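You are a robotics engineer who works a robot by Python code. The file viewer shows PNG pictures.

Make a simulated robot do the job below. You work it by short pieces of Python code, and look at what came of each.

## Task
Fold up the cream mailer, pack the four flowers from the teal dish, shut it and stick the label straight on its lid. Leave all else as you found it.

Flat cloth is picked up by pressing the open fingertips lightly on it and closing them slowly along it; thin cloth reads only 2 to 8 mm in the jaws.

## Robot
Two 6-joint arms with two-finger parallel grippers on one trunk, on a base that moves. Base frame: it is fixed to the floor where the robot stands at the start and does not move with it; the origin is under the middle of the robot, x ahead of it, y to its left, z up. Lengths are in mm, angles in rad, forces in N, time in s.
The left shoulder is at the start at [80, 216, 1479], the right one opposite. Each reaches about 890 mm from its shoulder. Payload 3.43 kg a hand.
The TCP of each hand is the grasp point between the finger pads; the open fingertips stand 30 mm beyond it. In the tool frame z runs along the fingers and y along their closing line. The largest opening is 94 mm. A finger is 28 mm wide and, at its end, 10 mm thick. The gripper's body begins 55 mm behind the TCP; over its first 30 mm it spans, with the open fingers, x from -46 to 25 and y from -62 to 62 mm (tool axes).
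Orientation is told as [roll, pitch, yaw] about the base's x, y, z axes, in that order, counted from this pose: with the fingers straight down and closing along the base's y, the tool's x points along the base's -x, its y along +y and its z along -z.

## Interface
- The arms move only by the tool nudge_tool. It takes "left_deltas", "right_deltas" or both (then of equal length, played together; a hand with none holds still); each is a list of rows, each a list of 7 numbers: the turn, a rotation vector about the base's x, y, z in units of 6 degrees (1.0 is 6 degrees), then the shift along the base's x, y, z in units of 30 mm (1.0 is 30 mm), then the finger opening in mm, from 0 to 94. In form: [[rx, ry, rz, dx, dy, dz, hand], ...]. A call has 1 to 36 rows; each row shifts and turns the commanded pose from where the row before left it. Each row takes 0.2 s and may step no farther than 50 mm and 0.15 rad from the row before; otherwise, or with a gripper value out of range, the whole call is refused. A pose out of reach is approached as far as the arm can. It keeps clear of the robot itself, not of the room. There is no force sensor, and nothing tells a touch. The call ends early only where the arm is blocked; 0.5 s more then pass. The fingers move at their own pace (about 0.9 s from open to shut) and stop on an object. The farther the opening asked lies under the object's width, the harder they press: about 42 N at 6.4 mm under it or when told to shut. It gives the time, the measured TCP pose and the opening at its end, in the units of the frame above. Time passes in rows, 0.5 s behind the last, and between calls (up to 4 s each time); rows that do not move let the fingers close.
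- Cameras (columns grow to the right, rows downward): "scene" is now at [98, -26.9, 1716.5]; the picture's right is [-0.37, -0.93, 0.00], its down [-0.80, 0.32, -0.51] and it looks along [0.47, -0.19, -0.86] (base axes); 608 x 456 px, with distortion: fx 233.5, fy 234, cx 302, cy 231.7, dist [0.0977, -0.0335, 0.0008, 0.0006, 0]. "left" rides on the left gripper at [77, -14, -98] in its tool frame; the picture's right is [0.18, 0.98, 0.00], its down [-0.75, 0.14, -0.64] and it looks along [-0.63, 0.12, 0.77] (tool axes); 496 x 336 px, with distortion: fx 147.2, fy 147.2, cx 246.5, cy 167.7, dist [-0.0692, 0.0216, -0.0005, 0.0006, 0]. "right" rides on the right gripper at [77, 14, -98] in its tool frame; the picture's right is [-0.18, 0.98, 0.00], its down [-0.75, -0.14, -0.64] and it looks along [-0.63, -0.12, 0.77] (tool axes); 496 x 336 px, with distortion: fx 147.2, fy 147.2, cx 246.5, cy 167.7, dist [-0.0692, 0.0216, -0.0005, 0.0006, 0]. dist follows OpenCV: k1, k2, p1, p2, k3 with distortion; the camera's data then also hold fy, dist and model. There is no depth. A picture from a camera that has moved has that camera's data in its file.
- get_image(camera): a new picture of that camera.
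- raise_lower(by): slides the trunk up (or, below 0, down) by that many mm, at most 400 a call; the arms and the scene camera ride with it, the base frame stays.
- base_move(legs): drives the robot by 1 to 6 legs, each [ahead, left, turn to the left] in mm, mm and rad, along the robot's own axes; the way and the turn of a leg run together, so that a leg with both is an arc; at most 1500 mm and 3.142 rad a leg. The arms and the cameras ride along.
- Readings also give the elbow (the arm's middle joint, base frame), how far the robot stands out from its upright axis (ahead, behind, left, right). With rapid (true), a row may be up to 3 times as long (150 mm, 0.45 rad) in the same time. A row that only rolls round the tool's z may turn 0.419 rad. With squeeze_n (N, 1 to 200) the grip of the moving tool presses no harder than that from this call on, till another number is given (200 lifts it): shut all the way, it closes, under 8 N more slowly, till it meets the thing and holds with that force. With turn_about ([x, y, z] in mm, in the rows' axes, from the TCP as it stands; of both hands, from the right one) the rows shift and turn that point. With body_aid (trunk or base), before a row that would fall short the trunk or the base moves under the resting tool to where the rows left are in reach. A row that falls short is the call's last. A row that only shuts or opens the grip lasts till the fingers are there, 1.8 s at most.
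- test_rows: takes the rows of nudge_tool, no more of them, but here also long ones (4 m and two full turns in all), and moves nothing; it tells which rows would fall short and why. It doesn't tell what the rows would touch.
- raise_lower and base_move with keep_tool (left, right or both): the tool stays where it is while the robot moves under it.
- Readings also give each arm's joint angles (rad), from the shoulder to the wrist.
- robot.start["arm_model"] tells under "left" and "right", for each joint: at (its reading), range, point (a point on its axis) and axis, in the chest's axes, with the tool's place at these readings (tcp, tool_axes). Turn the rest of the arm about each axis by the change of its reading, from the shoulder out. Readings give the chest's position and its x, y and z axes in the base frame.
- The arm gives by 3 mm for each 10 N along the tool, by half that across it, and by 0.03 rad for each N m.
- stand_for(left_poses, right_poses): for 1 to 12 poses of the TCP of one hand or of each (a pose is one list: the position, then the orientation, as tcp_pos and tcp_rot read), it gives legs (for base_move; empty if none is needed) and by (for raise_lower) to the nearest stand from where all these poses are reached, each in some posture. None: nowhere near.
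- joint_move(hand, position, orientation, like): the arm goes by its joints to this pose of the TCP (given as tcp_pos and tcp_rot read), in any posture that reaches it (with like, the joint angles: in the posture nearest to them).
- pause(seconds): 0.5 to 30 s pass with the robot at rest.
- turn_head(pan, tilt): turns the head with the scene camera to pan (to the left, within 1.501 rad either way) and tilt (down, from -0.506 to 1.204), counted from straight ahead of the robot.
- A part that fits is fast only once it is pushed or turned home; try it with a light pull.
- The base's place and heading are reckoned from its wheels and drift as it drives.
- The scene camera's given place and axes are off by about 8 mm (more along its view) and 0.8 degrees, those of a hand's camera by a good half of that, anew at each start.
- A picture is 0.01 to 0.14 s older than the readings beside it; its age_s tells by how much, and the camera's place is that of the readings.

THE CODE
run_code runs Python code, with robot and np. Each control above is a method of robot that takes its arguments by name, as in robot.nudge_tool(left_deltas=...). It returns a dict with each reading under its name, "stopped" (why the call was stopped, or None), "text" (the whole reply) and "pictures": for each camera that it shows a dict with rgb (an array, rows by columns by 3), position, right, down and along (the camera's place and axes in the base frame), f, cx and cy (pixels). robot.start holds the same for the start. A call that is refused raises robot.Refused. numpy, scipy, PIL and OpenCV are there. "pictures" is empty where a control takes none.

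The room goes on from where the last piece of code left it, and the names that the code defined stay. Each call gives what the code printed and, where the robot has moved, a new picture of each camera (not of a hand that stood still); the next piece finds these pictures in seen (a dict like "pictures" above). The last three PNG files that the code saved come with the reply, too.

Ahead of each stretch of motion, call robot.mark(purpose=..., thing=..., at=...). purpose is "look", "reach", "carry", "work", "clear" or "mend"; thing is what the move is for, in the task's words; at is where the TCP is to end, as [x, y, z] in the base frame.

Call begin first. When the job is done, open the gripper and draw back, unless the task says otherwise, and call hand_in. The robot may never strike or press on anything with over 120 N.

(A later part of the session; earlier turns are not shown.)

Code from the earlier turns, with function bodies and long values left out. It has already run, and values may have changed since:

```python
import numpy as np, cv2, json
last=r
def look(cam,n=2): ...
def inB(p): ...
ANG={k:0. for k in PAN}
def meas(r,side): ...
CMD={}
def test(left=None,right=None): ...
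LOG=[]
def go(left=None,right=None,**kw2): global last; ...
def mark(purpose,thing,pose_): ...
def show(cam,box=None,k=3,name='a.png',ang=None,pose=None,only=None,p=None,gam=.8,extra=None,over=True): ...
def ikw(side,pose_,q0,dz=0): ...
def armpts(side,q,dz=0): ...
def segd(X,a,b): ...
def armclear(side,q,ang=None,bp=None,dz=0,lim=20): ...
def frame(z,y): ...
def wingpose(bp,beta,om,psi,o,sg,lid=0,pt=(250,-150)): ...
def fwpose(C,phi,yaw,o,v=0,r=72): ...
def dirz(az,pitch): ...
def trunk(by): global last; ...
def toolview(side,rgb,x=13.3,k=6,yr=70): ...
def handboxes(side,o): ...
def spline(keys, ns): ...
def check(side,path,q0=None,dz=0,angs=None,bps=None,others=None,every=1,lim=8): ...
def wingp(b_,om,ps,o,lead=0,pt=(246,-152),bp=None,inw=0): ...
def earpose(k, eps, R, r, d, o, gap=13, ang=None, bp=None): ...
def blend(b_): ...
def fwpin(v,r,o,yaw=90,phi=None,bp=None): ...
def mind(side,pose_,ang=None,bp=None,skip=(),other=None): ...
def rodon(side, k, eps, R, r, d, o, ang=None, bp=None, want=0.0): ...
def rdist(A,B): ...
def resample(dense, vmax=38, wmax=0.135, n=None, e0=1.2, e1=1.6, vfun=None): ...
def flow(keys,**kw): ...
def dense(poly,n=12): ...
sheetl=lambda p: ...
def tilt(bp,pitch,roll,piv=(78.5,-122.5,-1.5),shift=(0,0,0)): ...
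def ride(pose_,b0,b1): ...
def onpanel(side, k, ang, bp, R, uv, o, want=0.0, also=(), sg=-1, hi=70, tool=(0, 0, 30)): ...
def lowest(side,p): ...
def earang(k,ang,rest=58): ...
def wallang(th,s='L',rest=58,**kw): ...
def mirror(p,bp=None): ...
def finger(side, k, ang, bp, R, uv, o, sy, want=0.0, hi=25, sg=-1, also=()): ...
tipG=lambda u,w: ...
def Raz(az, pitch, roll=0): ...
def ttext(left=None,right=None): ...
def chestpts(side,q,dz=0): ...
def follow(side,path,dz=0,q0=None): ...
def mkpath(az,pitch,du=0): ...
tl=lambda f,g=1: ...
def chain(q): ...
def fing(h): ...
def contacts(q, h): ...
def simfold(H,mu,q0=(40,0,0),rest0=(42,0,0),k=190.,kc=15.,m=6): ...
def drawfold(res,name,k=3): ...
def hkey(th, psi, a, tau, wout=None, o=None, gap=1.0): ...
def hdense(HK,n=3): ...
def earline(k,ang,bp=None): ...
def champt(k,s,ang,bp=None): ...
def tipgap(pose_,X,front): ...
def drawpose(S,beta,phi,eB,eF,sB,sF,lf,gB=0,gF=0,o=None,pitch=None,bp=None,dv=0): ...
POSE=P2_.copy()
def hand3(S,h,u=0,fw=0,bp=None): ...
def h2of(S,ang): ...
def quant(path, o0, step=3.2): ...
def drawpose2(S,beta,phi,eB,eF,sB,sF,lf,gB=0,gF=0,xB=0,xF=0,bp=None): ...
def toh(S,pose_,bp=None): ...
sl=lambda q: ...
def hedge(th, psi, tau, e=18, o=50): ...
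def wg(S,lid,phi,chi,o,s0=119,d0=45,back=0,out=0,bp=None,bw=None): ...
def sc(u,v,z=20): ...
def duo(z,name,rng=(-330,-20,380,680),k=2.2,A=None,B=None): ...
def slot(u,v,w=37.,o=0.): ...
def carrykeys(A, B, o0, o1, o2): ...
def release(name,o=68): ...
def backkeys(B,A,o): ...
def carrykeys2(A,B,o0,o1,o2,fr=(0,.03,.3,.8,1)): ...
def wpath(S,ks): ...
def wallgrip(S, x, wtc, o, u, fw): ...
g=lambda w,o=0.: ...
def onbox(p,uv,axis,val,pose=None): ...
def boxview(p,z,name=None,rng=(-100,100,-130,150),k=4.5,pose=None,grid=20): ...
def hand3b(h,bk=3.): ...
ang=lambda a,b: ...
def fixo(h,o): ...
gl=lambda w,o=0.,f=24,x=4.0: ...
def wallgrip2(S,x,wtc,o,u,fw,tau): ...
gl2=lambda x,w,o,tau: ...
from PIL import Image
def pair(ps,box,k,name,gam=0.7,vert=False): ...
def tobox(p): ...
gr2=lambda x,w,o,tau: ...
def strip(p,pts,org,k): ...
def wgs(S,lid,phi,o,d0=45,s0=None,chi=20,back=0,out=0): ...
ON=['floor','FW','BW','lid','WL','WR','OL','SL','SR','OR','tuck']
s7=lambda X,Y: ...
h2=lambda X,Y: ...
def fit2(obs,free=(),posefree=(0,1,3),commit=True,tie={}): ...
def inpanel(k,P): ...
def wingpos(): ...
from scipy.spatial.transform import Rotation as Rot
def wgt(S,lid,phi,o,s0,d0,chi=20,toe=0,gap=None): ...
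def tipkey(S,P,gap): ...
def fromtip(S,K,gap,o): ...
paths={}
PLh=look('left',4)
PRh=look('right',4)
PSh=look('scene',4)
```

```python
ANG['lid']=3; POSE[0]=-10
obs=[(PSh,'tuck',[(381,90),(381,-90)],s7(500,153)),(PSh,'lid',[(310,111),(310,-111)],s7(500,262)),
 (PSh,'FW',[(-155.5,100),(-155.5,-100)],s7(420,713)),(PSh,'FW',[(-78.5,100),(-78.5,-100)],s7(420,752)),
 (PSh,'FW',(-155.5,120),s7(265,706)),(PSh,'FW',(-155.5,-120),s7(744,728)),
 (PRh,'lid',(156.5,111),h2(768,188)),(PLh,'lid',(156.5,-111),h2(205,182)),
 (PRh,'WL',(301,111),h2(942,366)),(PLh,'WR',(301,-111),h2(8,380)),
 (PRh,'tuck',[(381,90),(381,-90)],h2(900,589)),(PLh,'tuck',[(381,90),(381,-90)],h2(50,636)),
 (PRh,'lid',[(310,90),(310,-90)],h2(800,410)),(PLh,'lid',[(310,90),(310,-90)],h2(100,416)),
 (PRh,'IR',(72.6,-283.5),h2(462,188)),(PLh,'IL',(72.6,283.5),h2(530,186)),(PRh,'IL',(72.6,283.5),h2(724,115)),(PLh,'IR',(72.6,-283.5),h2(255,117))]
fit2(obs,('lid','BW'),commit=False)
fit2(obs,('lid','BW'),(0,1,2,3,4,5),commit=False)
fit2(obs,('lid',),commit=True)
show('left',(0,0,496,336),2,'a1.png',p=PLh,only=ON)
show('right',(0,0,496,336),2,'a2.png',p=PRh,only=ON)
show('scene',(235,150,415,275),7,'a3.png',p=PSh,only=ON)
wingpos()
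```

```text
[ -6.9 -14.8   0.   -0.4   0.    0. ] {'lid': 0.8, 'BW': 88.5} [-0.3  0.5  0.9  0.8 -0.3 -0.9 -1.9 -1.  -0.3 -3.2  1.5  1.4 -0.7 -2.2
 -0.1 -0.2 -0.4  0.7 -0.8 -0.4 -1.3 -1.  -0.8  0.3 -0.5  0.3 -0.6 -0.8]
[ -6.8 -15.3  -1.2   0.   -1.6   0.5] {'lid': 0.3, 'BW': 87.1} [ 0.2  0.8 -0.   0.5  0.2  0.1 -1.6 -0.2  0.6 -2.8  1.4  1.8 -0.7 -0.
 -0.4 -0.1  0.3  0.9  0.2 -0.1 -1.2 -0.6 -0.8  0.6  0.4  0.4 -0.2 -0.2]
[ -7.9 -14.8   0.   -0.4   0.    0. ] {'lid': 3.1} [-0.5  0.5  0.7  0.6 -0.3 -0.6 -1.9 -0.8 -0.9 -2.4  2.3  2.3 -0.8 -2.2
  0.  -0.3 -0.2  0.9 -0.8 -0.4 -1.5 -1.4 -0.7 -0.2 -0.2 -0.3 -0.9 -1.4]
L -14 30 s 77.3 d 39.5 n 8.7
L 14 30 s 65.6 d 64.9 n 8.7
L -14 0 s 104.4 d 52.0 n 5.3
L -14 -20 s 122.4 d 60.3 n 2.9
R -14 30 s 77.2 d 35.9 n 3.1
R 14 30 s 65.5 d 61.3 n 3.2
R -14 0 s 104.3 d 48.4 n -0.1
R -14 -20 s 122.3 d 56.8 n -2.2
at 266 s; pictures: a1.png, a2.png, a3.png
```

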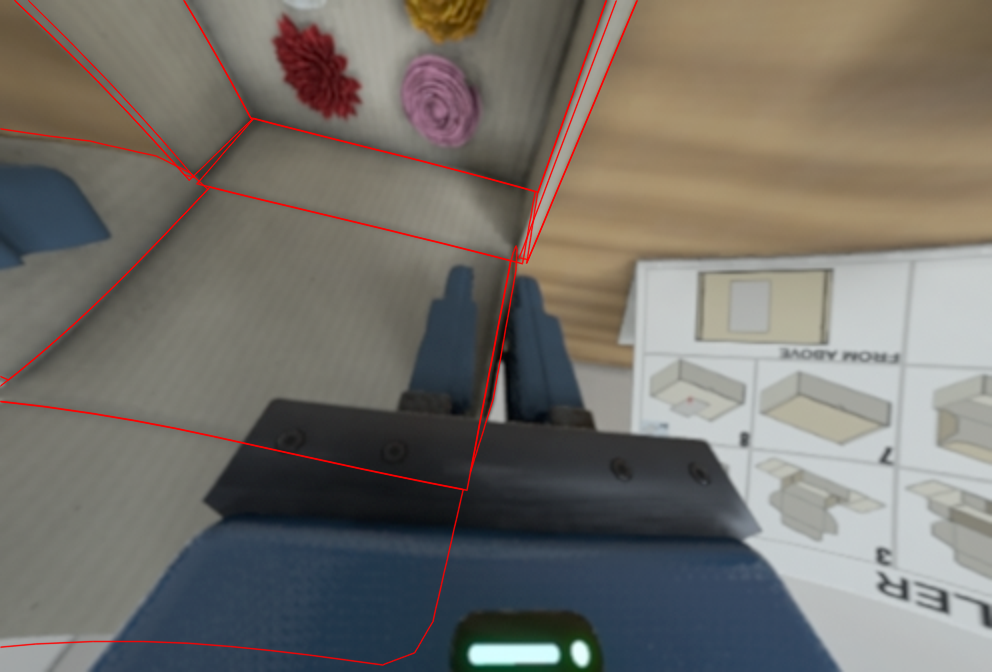

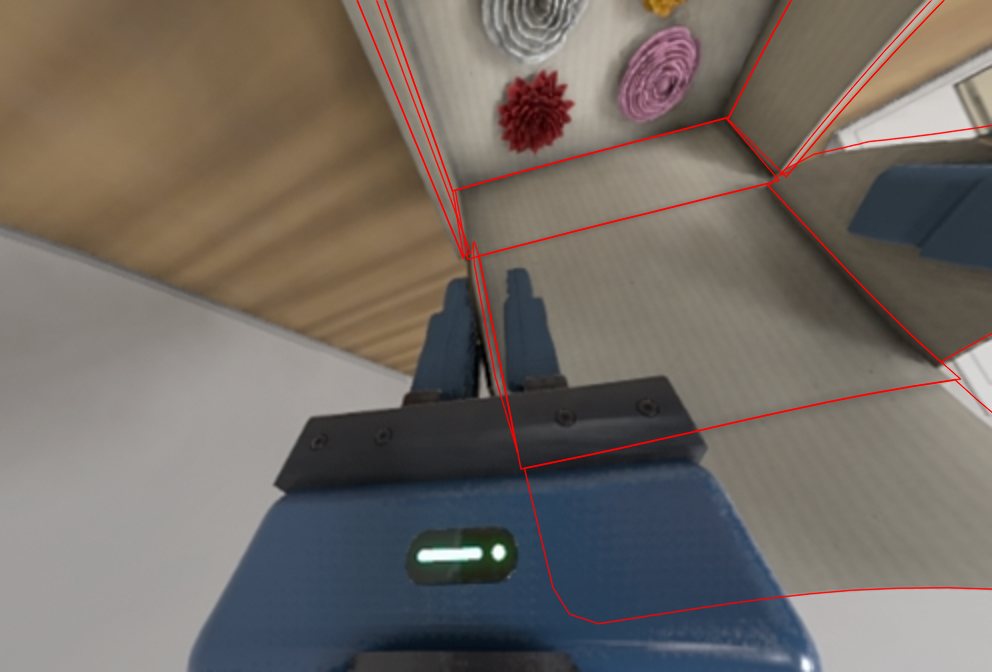

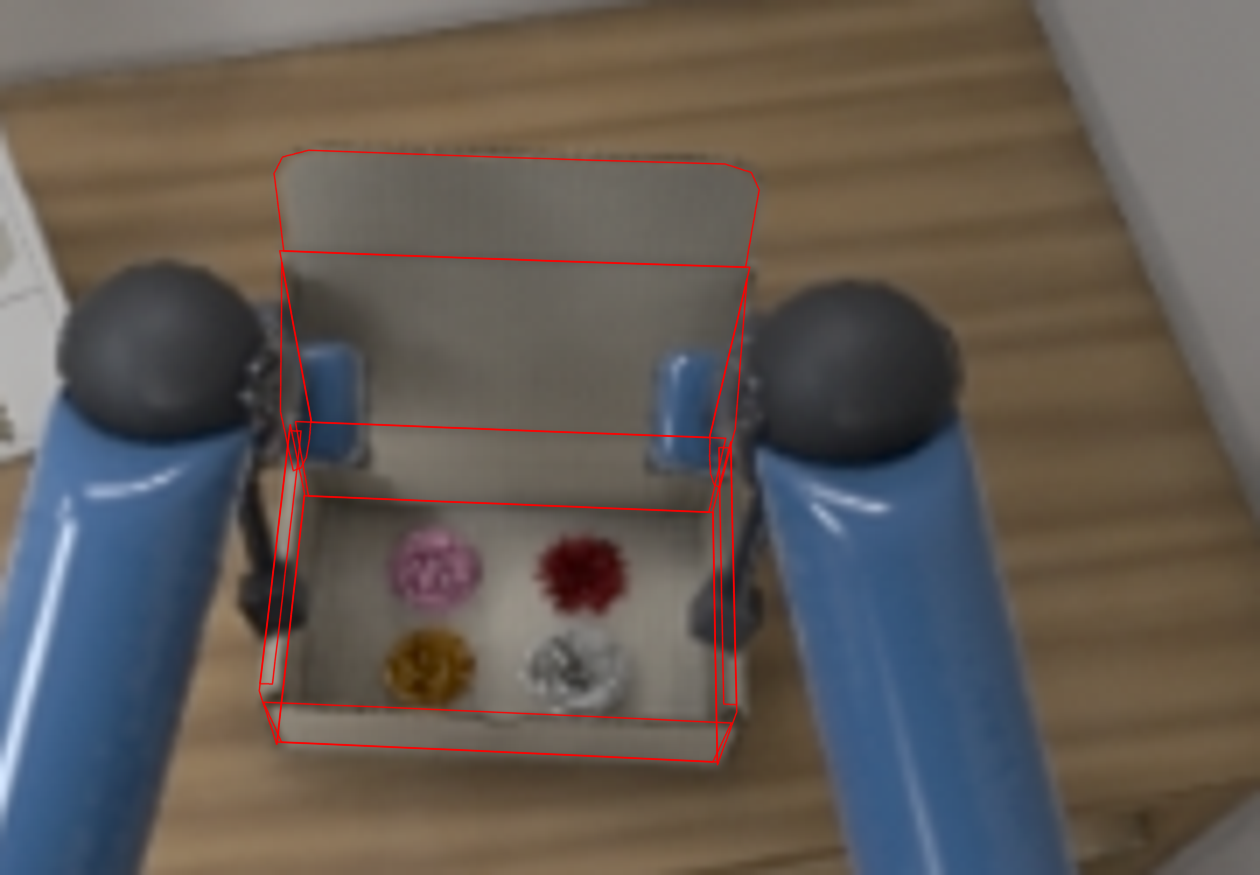

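```python
names=[k for k,v in list(globals().items()) if isinstance(v,dict) and 'rgb' in v]
print(names)
print(type(LOG[-1]),len(LOG[-1]))
for i,l in enumerate(LOG[-26:]):
    c=l[0]; r=l[1]
    try:
        ml=meas(r,'left')[0]; mr=meas(r,'right')[0]
        print(i+len(LOG)-26,r.get('t'),np.round(c['left'][0]),np.round(ml-c['left'][0],1),r['left_opening'],'|',np.round(c['right'][0]),np.round(mr-c['right'][0],1),r['right_opening'])
    except Exception as e: print(i,e)
```

```text
['S1', 'p1', 'p2', 'S2', 'L2', 'S2c', 'L2c', 'R2c', 'L0c', 'R0c', 'S0c', 'pl', 'pr', 'pA', 'old', 'ql', 'ps', 'pr2', 'pl_', 'pr_', 'pa', 'pb', 'PL1', 'qs', 'plr', 'PL2', 'PL3', 'PS4', 'PL5', 'PL6', 'PL7', 'PL8', 'PS9', 'PSH', 'PLx', 'PRx', 'p0', 'p_', 'p3', 'PLw', 'p4', 'p5', 'pc', 'p6', 'PLa', 'PRa', 'PSa', 'PLb', 'PRb', 'PLc', 'PRc', 'PSc', 'PLd', 'PRd', 'PLe', 'PRe', 'PSe', 'PLf', 'PRf', 'PSf', 'PLg', 'PRg', 'PSg', 'PLh', 'PRh', 'PSh']
<class 'tuple'> 2
68 207.2 [-204.  585.   36.] [-0.3  0.1 -0.7] 48.9 | [  79. -239.  188.] [ 1.2 -0.5  0.1] 44.2
69 211.6 [-33.  24.  35.] [ 1.8 -0.4  0.8] 48.9 | [  79. -239.  188.] [ 1.2 -0.8  0.1] 44.2
70 212.4 [-33.  24.  35.] [ 2.2 -0.7  0.7] 62.0 | [  79. -239.  188.] [ 1.2 -0.8  0.1] 44.2
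71 216.0 [ 90. 198. 190.] [-0.8  1.6 -1. ] 43.8 | [  79. -239.  188.] [ 1.  -0.6  0.1] 44.2
72 218.2 [ 82. 135. 193.] [0.6 1.2 0.3] 18.9 | [  72. -176.  193.] [ 1.5 -0.1 -0.3] 20.7
73 222.4 [ 29.  89. 191.] [-0.7  1.3  0.1] 6.5 | [  24. -127.  191.] [ 1.3 -0.7  1.2] 6.3
74 224.5 [-20.  89. 153.] [ 1.7 -0.5 12.2] 8.1 | [ -25. -125.  153.] [ 3.8 -0.2 11.8] 6.3
75 227.6 [ 45. 123. 192.] [-1.2  1.2 -1. ] 7.0 | [  38. -162.  192.] [ 0.5 -1.6  0.4] 6.3
76 231.1 [ 45. 123. 192.] [ 0.1 -0.5  0.7] 6.7 | [ -18. -140.   48.] [0.9 1.3 0.9] 25.5
77 233.5 [ 45. 123. 192.] [-1.6 -0.1 -1. ] 6.7 | [ -18. -140.   35.] [0.4 1.  7.8] 13.7
78 235.0 [ 45. 123. 192.] [-1.5 -0.1 -0.6] 6.7 | [ -18. -140.   34.] [0.1 0.1 4.9] 17.7
79 236.5 [ 45. 123. 192.] [-2.4  0.1 -0.2] 6.7 | [ -18. -140.   29.] [ 0.2 -0.1 11.1] 13.4
80 239.9 [-35. 179. 104.] [-1.4  2.1 -0.6] 60.1 | [ -20. -140.   36.] [ 1.6 -0.5  2.1] 13.3
81 242.3 [-29. 101.  94.] [-1.9  1.9 -1. ] 60.7 | [ -20. -140.   36.] [ 1.5 -0.7  2.1] 13.3
82 244.1 [-29.  96.  79.] [-0.8 -0.9  2.5] 49.8 | [ -20. -140.   36.] [ 1.4 -0.6  2. ] 13.3
83 245.1 [-29.  95.  68.] [-1.6 -0.7  0.9] 33.6 | [ -20. -140.   36.] [ 1.4 -0.4  2.1] 13.3
84 247.6 [-17. 103.  41.] [-1.3 -2.5 -0.6] 12.9 | [ -20. -140.   36.] [2.  1.9 1.6] 13.3
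85 249.7 [-18. 100.  25.] [ 0.   0.6 13.2] 22.6 | [ -20. -140.   36.] [0.5 0.6 3. ] 13.3
86 250.9 [-18. 104.  37.] [-1.4 -1.   2.1] 15.1 | [ -20. -140.   36.] [0.9 0.7 3.5] 13.3
87 252.4 [-18. 104.  25.] [-1.1 -1.8 13.5] 16.8 | [ -20. -140.   36.] [0.7 0.6 3. ] 13.3
88 254.5 [-18. 104.  25.] [-1.1 -2.1 13.2] 16.8 | [ -19. -141.   25.] [-1.8  1.  13.1] 17.0
89 255.9 [-18. 103.  42.] [-0.9  0.4  1.3] 28.1 | [ -19. -140.   42.] [1.3 0.7 1. ] 27.8
90 258.9 [  6. 160. 191.] [-1.6 -0.1 -0.4] 29.8 | [  -3. -199.  191.] [ 1.1  0.2 -0.3] 29.7
91 262.1 [ 14.  87. 189.] [-1.1  0.1 -0.6] 8.4 | [  12. -124.  189.] [ 1.2 -1.1  1.2] 10.6
92 264.0 [-31.  88. 150.] [-2.4  0.6 -0.7] 8.4 | [ -33. -123.  150.] [ 1.4  1.6 -0.8] 10.5
93 265.9 [ 13.  86. 177.] [-1.8  1.2 -0.3] 18.6 | [  11. -122.  177.] [ 2.8 -1.  -0.4] 18.4
at 266 s; pictures: none, as the robot has not moved
```

```python
ims=[]
for n in ['p0','p_','p3','PLw','p4','p5','pc','p6']:
    p=globals()[n]; print(n,p['rgb'].shape,np.round(inB(p)['position']))
    ims.append(np.asarray(Image.fromarray(p['rgb']).resize((496,336))))
Image.fromarray(np.concatenate([np.concatenate(ims[i:i+2],1) for i in range(0,8,2)],0)).save('a1.png')
for i in (73,74):
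    r=LOG[i][1]; print(i,list(r['pictures'].keys()))
```

```text
p0 (336, 496, 3) [-132. -119.  106.]
p_ (336, 496, 3) [-121.   91.   91.]
p3 (336, 496, 3) [-132. -120.   97.]
PLw (336, 496, 3) [-37. 185. 247.]
p4 (336, 496, 3) [-131. -121.   98.]
p5 (336, 496, 3) [-132. -120.   96.]
pc (336, 496, 3) [-122.   88.   91.]
p6 (336, 496, 3) [-132. -121.   97.]
Traceback (most recent call last):
  File "code223", line 7, in <module>
    r=LOG[i][1]; print(i,list(r['pictures'].keys()))
                              ~^^^^^^^^^^^^
KeyError: 'pictures'
at 266 s; pictures: a1.png
```

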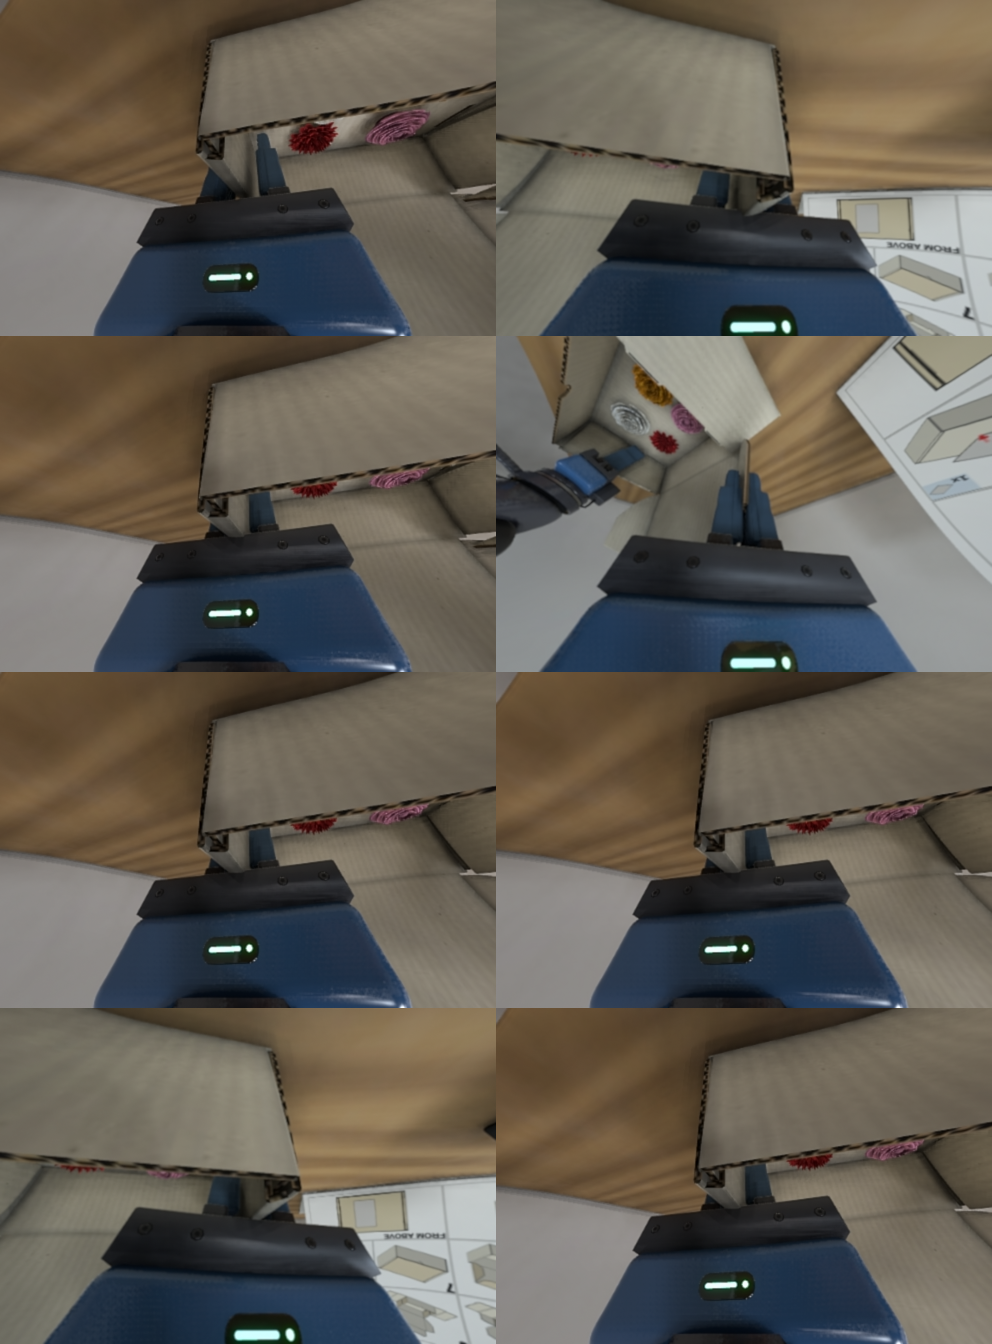

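```python
POSE[:]=[-8,-16.8,0,-0.4,0,0]; ANG.update(lid=2.5,BW=87)
rel={}
for S,side in (('L','left'),('R','right')):
    q=inpanel('W'+S,CMD[side][0]); z=inpanel('W'+S,CMD[side][0]+CMD[side][1][:,2])-q
    rel[S]=(q[0]-156.5,abs(q[1])-111,np.degrees(np.arctan2(abs(z[1]),abs(z[0])))); print(S,rel[S])
s0=np.mean([rel[S][0] for S in 'LR'])-4; d0=np.mean([rel[S][1] for S in 'LR'])-1; chi=np.mean([rel[S][2] for S in 'LR'])
GR=(s0,d0,chi)
paths={}
for S,side in (('L','left'),('R','right')):
    P=[wgt(S,2.5,93,0,s0+3,d0+1,chi,6,gap=17),wgt(S,2.5,93,0,s0+1,d0,chi,5,gap=14),wgt(S,2.5,93,0,s0,d0,chi,3.5,gap=10),wgt(S,2.5,93,0,s0,d0,chi,2,gap=7.5)]
    P+=[wg(S,2.5,93,chi,0,s0,d0)]*2
    paths[side]=P
    print(np.round(CMD[side][0],1),[np.round(p[0],1).tolist() for p in P])
mark('mend','lid wings',paths['left'][-1])
r=go(left=paths['left'],right=paths['right'],squeeze_n=20)
PLi=look('left',4); PRi=look('right',4); PSi=look('scene',4)
show('left',(0,0,496,336),2,'a1.png',p=PLi,only=ON)
show('right',(0,0,496,336),2,'a2.png',p=PRi,only=ON)
show('scene',(235,150,415,275),7,'a3.png',p=PSi,only=ON)
```

```text
L (np.float64(98.29433426511372), np.float64(63.2051162834845), np.float64(25.275246689701746))
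R (np.float64(98.28341049920965), np.float64(64.3693106937155), np.float64(25.343569809110274))
[ 13.3  86.2 176.7] [[12.4, 86.4, 176.4], [13.4, 87.4, 174.2], [13.5, 88.6, 173.0], [13.5, 89.1, 172.8], [13.5, 90.8, 172.7], [13.5, 90.8, 172.7]]
[  10.6 -121.7  176.7] [[10.9, -120.3, 176.4], [12.0, -121.3, 174.2], [12.0, -122.5, 173.0], [12.0, -123.0, 172.8], [12.0, -124.7, 172.7], [12.0, -124.7, 172.7]]
left: cmd [ 13.5  90.8 172.7] meas-cmd [-1.   1.6 -0.7] fk-cmd [-0.5  0.5 -0.1] rot [-0.3 -0.2 -0. ] open 6.5 (cmd 0) q [-0.41  0.1   1.87 -0.13 -1.56  0.3 ]
right: cmd [  12.  -124.7  172.7] meas-cmd [ 1.  -0.4  1.6] fk-cmd [ 1.5 -1.4  0.1] rot [-0.2 -0.2 -0.1] open 6.0 (cmd 0) q [-0.22 -0.03  2.03 -0.18 -1.6   0.37]
t 267.6 stopped None chest [280.9, -289.8, 1423.4]
at 268 s; pictures: scene, right, left, a1.png, a2.png, a3.png
```

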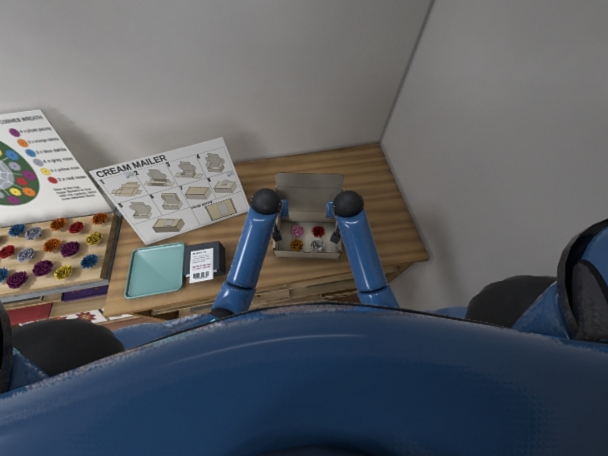

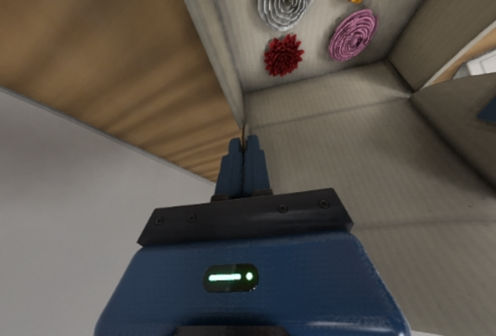

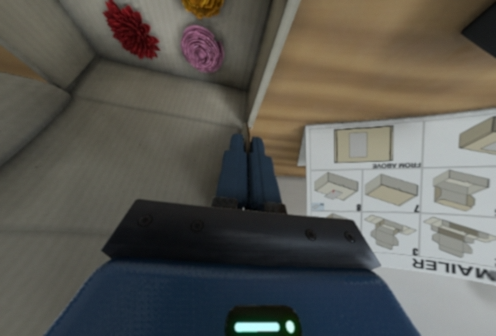

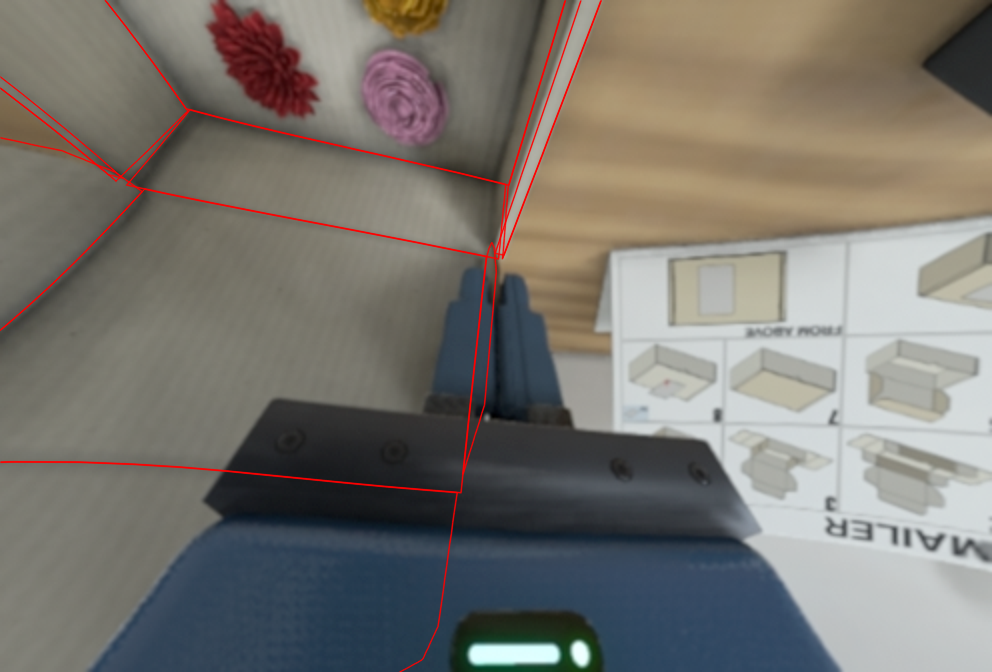

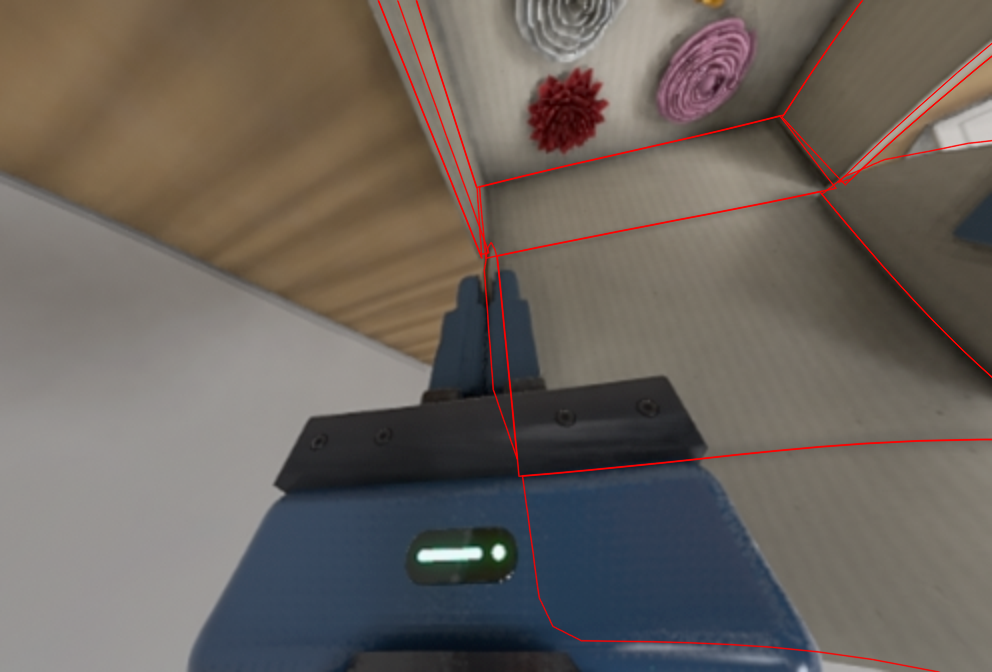

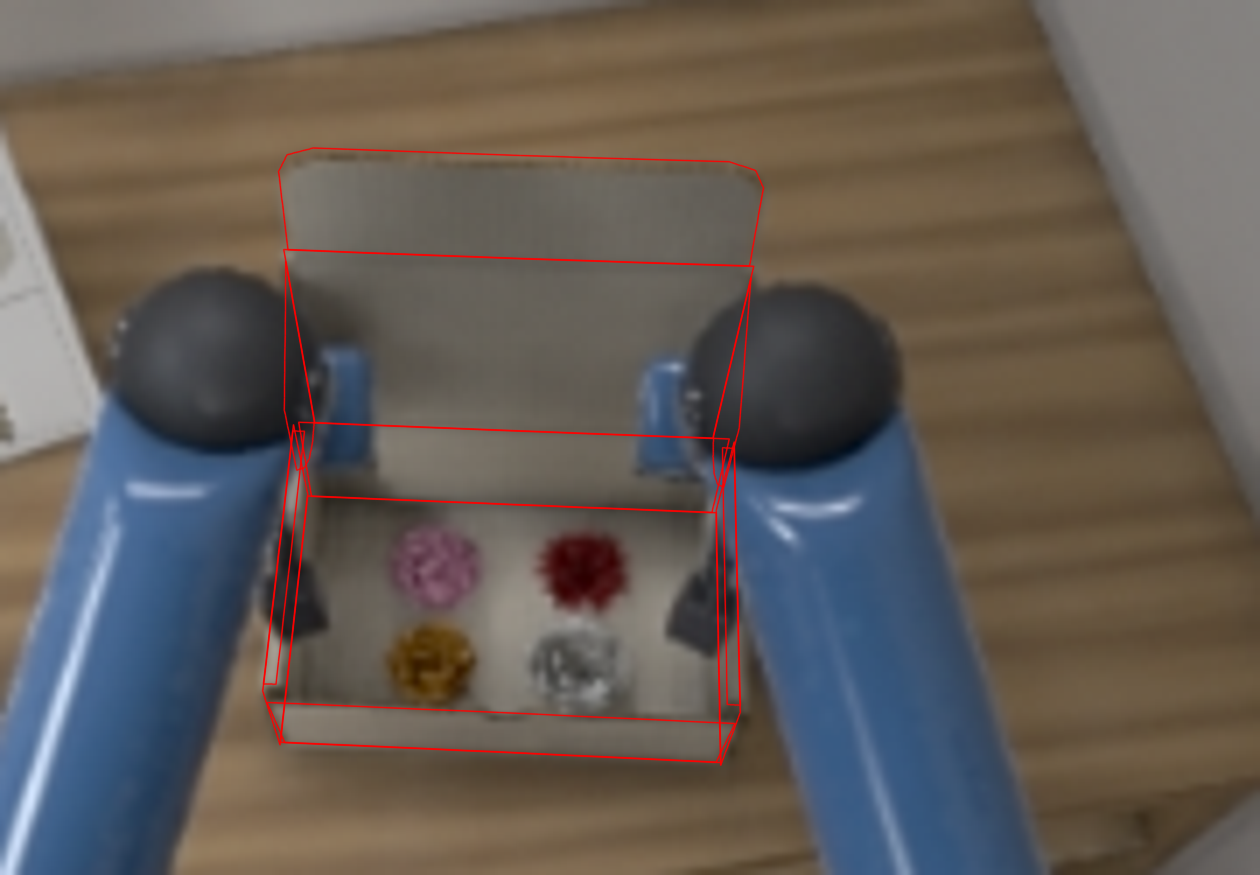

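```python
def wgw(S,lid,phi,toe,o=0,gr=None,zp=4):
    s0,d0,chi=gr or GR
    P=wg(S,lid,phi,chi,o,s0,d0); sg=1 if S=='L' else -1; R=P[1]
    C=P[0]+R@np.array([0,0,zp])
    for s_ in (1,-1):
        R2=R@Rot.from_euler('x',s_*toe,degrees=True).as_matrix()
        if R2[:,2]@(sg*R[:,1])<=1e-9: break
    return (C-R2@np.array([0,0,zp]),R2,o)
ks=[(3,3),(4.5,6),(7,8),(11,8),(15,8),(18.5,8),(20,8)]
paths={side:[wgw(S,l,93.5,t) for l,t in ks] for S,side in (('L','left'),('R','right'))}
print(test(paths['left'],paths['right']))
mark('work','mailer lid',paths['left'][-1])
r=go(left=paths['left'],right=paths['right'],squeeze_n=14)
ANG.update(lid=20)
PLj=look('left',4); PRj=look('right',4); PSj=look('scene',4)
show('left',(0,0,496,336),2,'a1.png',p=PLj,only=ON)
show('right',(0,0,496,336),2,'a2.png',p=PRj,only=ON)
show('scene',(235,150,415,275),7,'a3.png',p=PSj,only=ON)
```

```text
left_deltas 7 rows, max step 7.9 mm 0.07 rad
right_deltas 7 rows, max step 7.9 mm 0.07 rad
every row is in reach
None
left: cmd [-12.2  91.  149.7] meas-cmd [-2.2  2.3 -0.9] fk-cmd [-1.4  2.2 -0.5] rot [1.5 0.3 0.6] open 10.0 (cmd 0) q [-0.41 -0.15  1.96 -0.11 -1.08  0.3 ]
right: cmd [ -13.7 -124.5  149.7] meas-cmd [ 1.2 -1.7 -0.1] fk-cmd [ 0.7 -0.7  0.4] rot [-1.6  0.1 -0.4] open 9.6 (cmd 0) q [-0.24 -0.29  2.09 -0.19 -1.08  0.42]
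t 269.6 stopped None chest [280.4, -289.0, 1423.7]
at 270 s; pictures: scene, right, left, a1.png, a2.png, a3.png
```

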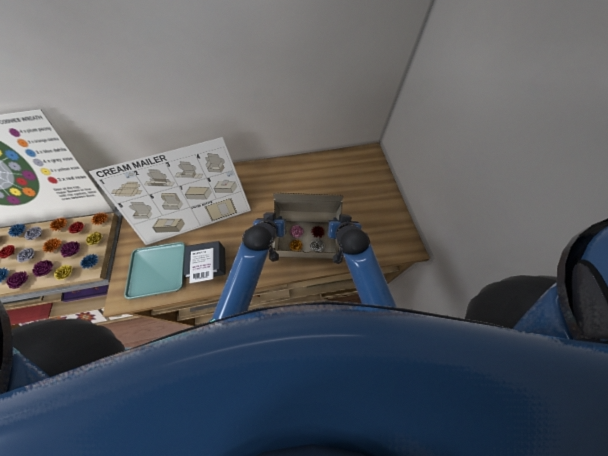

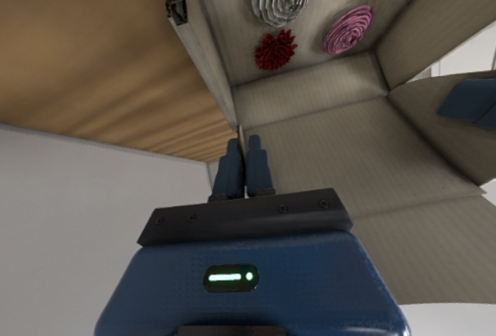

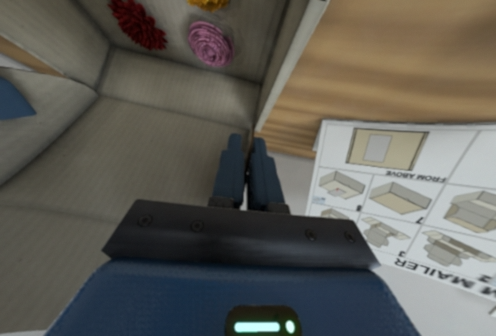

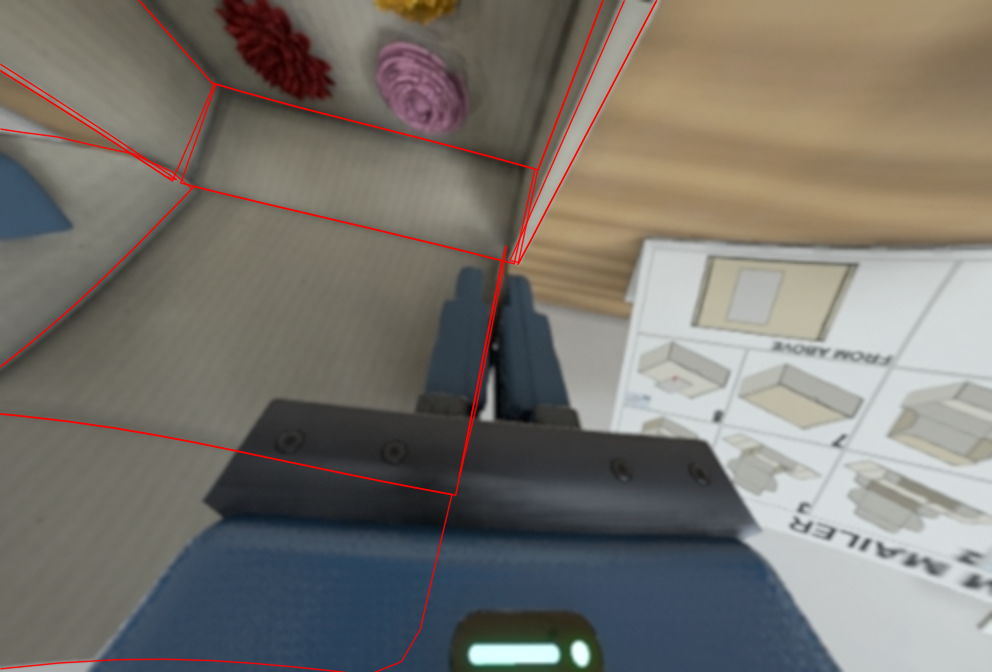

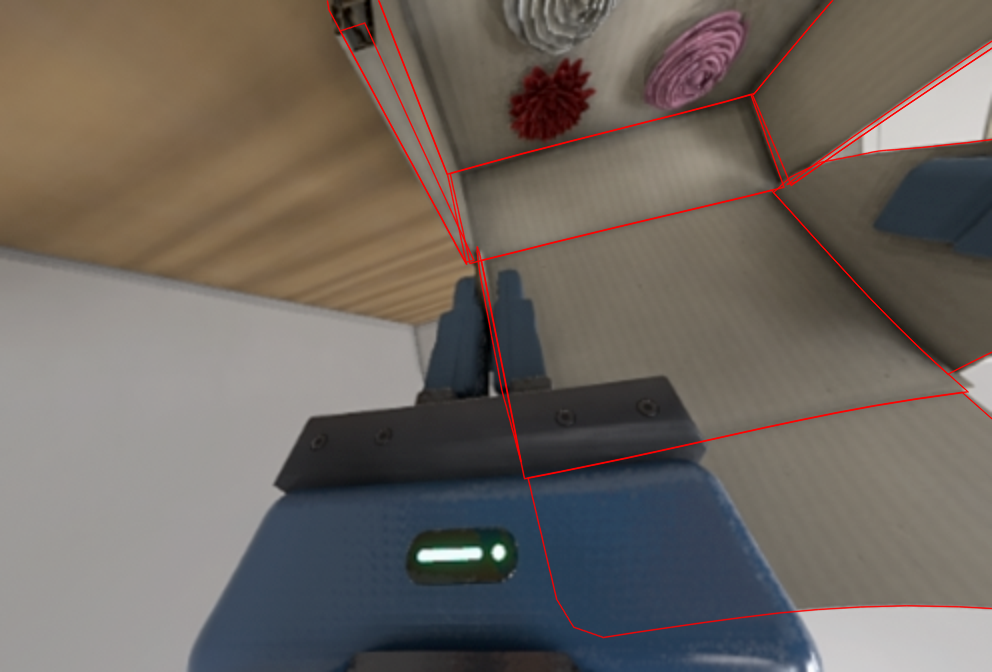

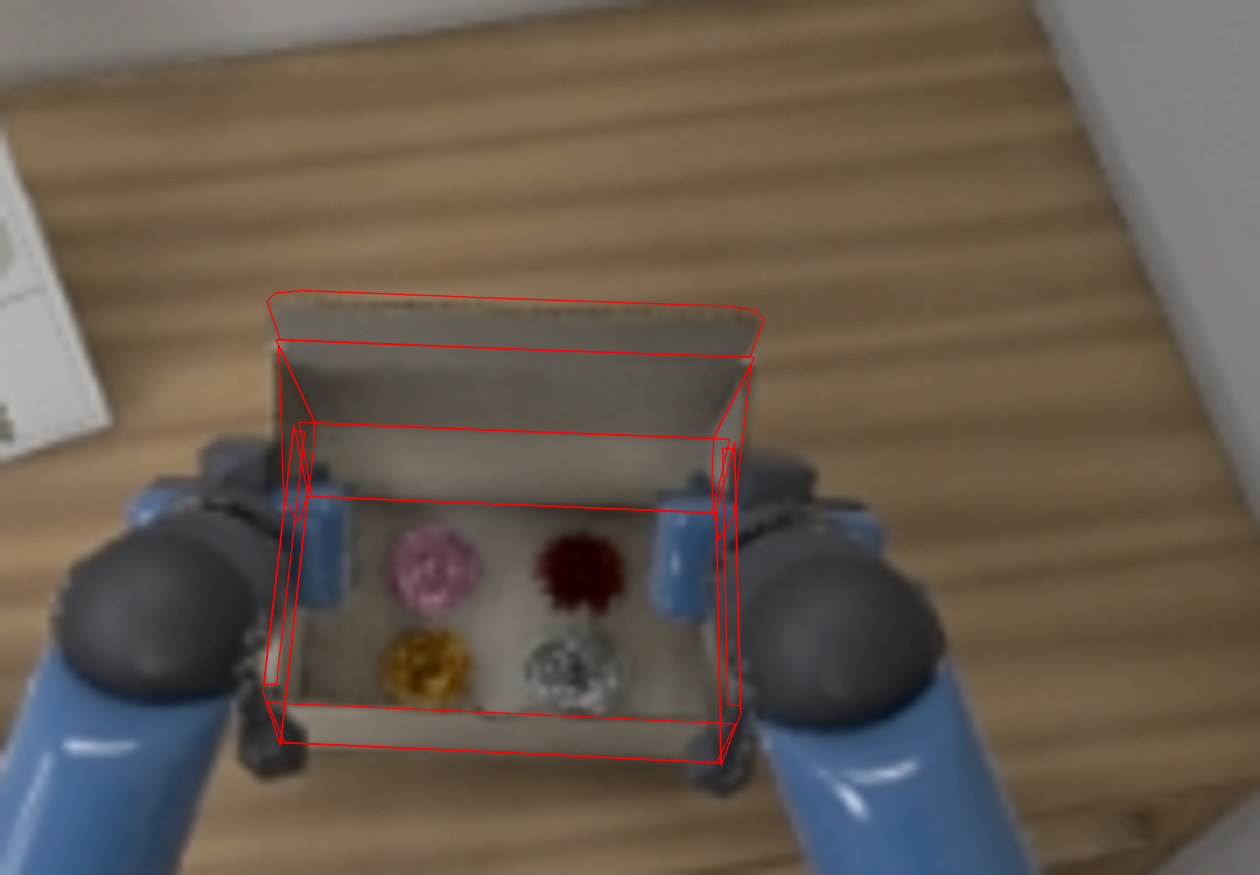

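```python
def lidstep(ls,phi=94.5,toe=8):
    paths={side:[wgw(S,l,phi,toe) for l in ls] for S,side in (('L','left'),('R','right'))}
    r=go(left=paths['left'],right=paths['right'])
    e=[meas(last,s)[0][2]-CMD[s][0][2] for s in ('left','right')]
    ANG.update(lid=ls[-1]); return max(e)
print(check('left',[wgw('L',l,94.5,8) for l in (30,40,43,45)],angs=[dict(lid=l) for l in (30,40,43,45)]))
print(check('right',[wgw('R',l,94.5,8) for l in (30,40,43,45)],angs=[dict(lid=l) for l in (30,40,43,45)]))
mark('work','mailer lid',wgw('L',41,94.5,8))
e=lidstep([22,25,27.5,28])
if e<2.0: e=lidstep([30,34,38,40.5,41])
PLk=look('left',4); PRk=look('right',4); PSk=look('scene',4)
show('left',(0,0,496,336),2,'a1.png',p=PLk,only=ON)
show('right',(0,0,496,336),2,'a2.png',p=PRk,only=ON)
show('scene',(235,150,415,275),7,'a3.png',p=PSk,only=ON)
```

```text
l 0 [-23.  90. 133.] o0 q [-0.44 -0.24  1.91 -0.2  -0.76  0.4 ]  dq0.32 WL:f-b=-5
l 1 [-31.  90. 115.] o0 q [-0.47 -0.3   1.8  -0.45 -0.46  0.63]  dq0.30 WL:f-b=-5
l 2 [-33.  90. 110.] o0 q [-0.48 -0.31  1.76 -0.6  -0.37  0.78]  dq0.15 WL:f-b=-5 SL:f+=7 IL:f+=7
l 3 [-34.  90. 106.] o0 q [-0.49 -0.31  1.73 -0.74 -0.33  0.91]  dq0.14 WL:f-b=-5 SL:f+=5 IL:f+=5
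[-0.48856201 -0.3082558   0.          1.72961118 -0.73665994 -0.32637867
  0.91379083]
r 0 [ -25. -123.  133.] o0 q [-0.29 -0.39  2.02 -0.35 -0.76  0.59]  dq0.32 WR:f+b=-5
r 1 [ -33. -123.  115.] o0 q [-0.35 -0.44  1.9  -0.73 -0.51  0.96]  dq0.38 WR:f+b=-5
r 2 [ -35. -123.  110.] o0 q [-0.37 -0.44  1.85 -0.91 -0.46  1.14]  dq0.18 WR:f+b=-5 SR:f-=7 IR:f-=7
r 3 [ -36. -123.  106.] o0 q [-0.38 -0.44  1.82 -1.05 -0.43  1.28]  dq0.14 WR:f+b=-5 SR:f-=5 IR:f-=5
[-0.37601071 -0.44079972  0.          1.81969484 -1.05363568 -0.42996618
  1.28423949]
left: cmd [-21.3  89.9 136.9] meas-cmd [-0.9  2.7  0.6] fk-cmd [-1.6  2.   0.2] rot [1.2 0.3 1. ] open 10.4 (cmd 0) q [-0.45 -0.23  1.93 -0.22 -0.84  0.41]
right: cmd [ -22.7 -123.3  136.9] meas-cmd [ 2.  -0.7 -0.3] fk-cmd [ 1.5 -0.4  0.4] rot [-1.5  0.2 -0.8] open 9.5 (cmd 0) q [-0.3  -0.36  2.04 -0.35 -0.85  0.58]
t 270.8 stopped None chest [280.2, -289.0, 1423.7]
left: cmd [-32.   90.  113.6] meas-cmd [-0.2  1.6 -0. ] fk-cmd [-0.4  1.4  0.3] rot [1.  0.1 1.1] open 10.3 (cmd 0) q [-0.49 -0.3   1.8  -0.56 -0.45  0.73]
right: cmd [ -33.5 -123.3  113.6] meas-cmd [ 1.7 -0.2  1.5] fk-cmd [ 1.1 -0.9  1.3] rot [-1.4 -0.  -1.2] open 9.9 (cmd 0) q [-0.38 -0.44  1.89 -0.82 -0.53  1.04]
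t 273.0 stopped None chest [280.0, -288.9, 1423.7]
at 273 s; pictures: scene, right, left, a1.png, a2.png, a3.png
```

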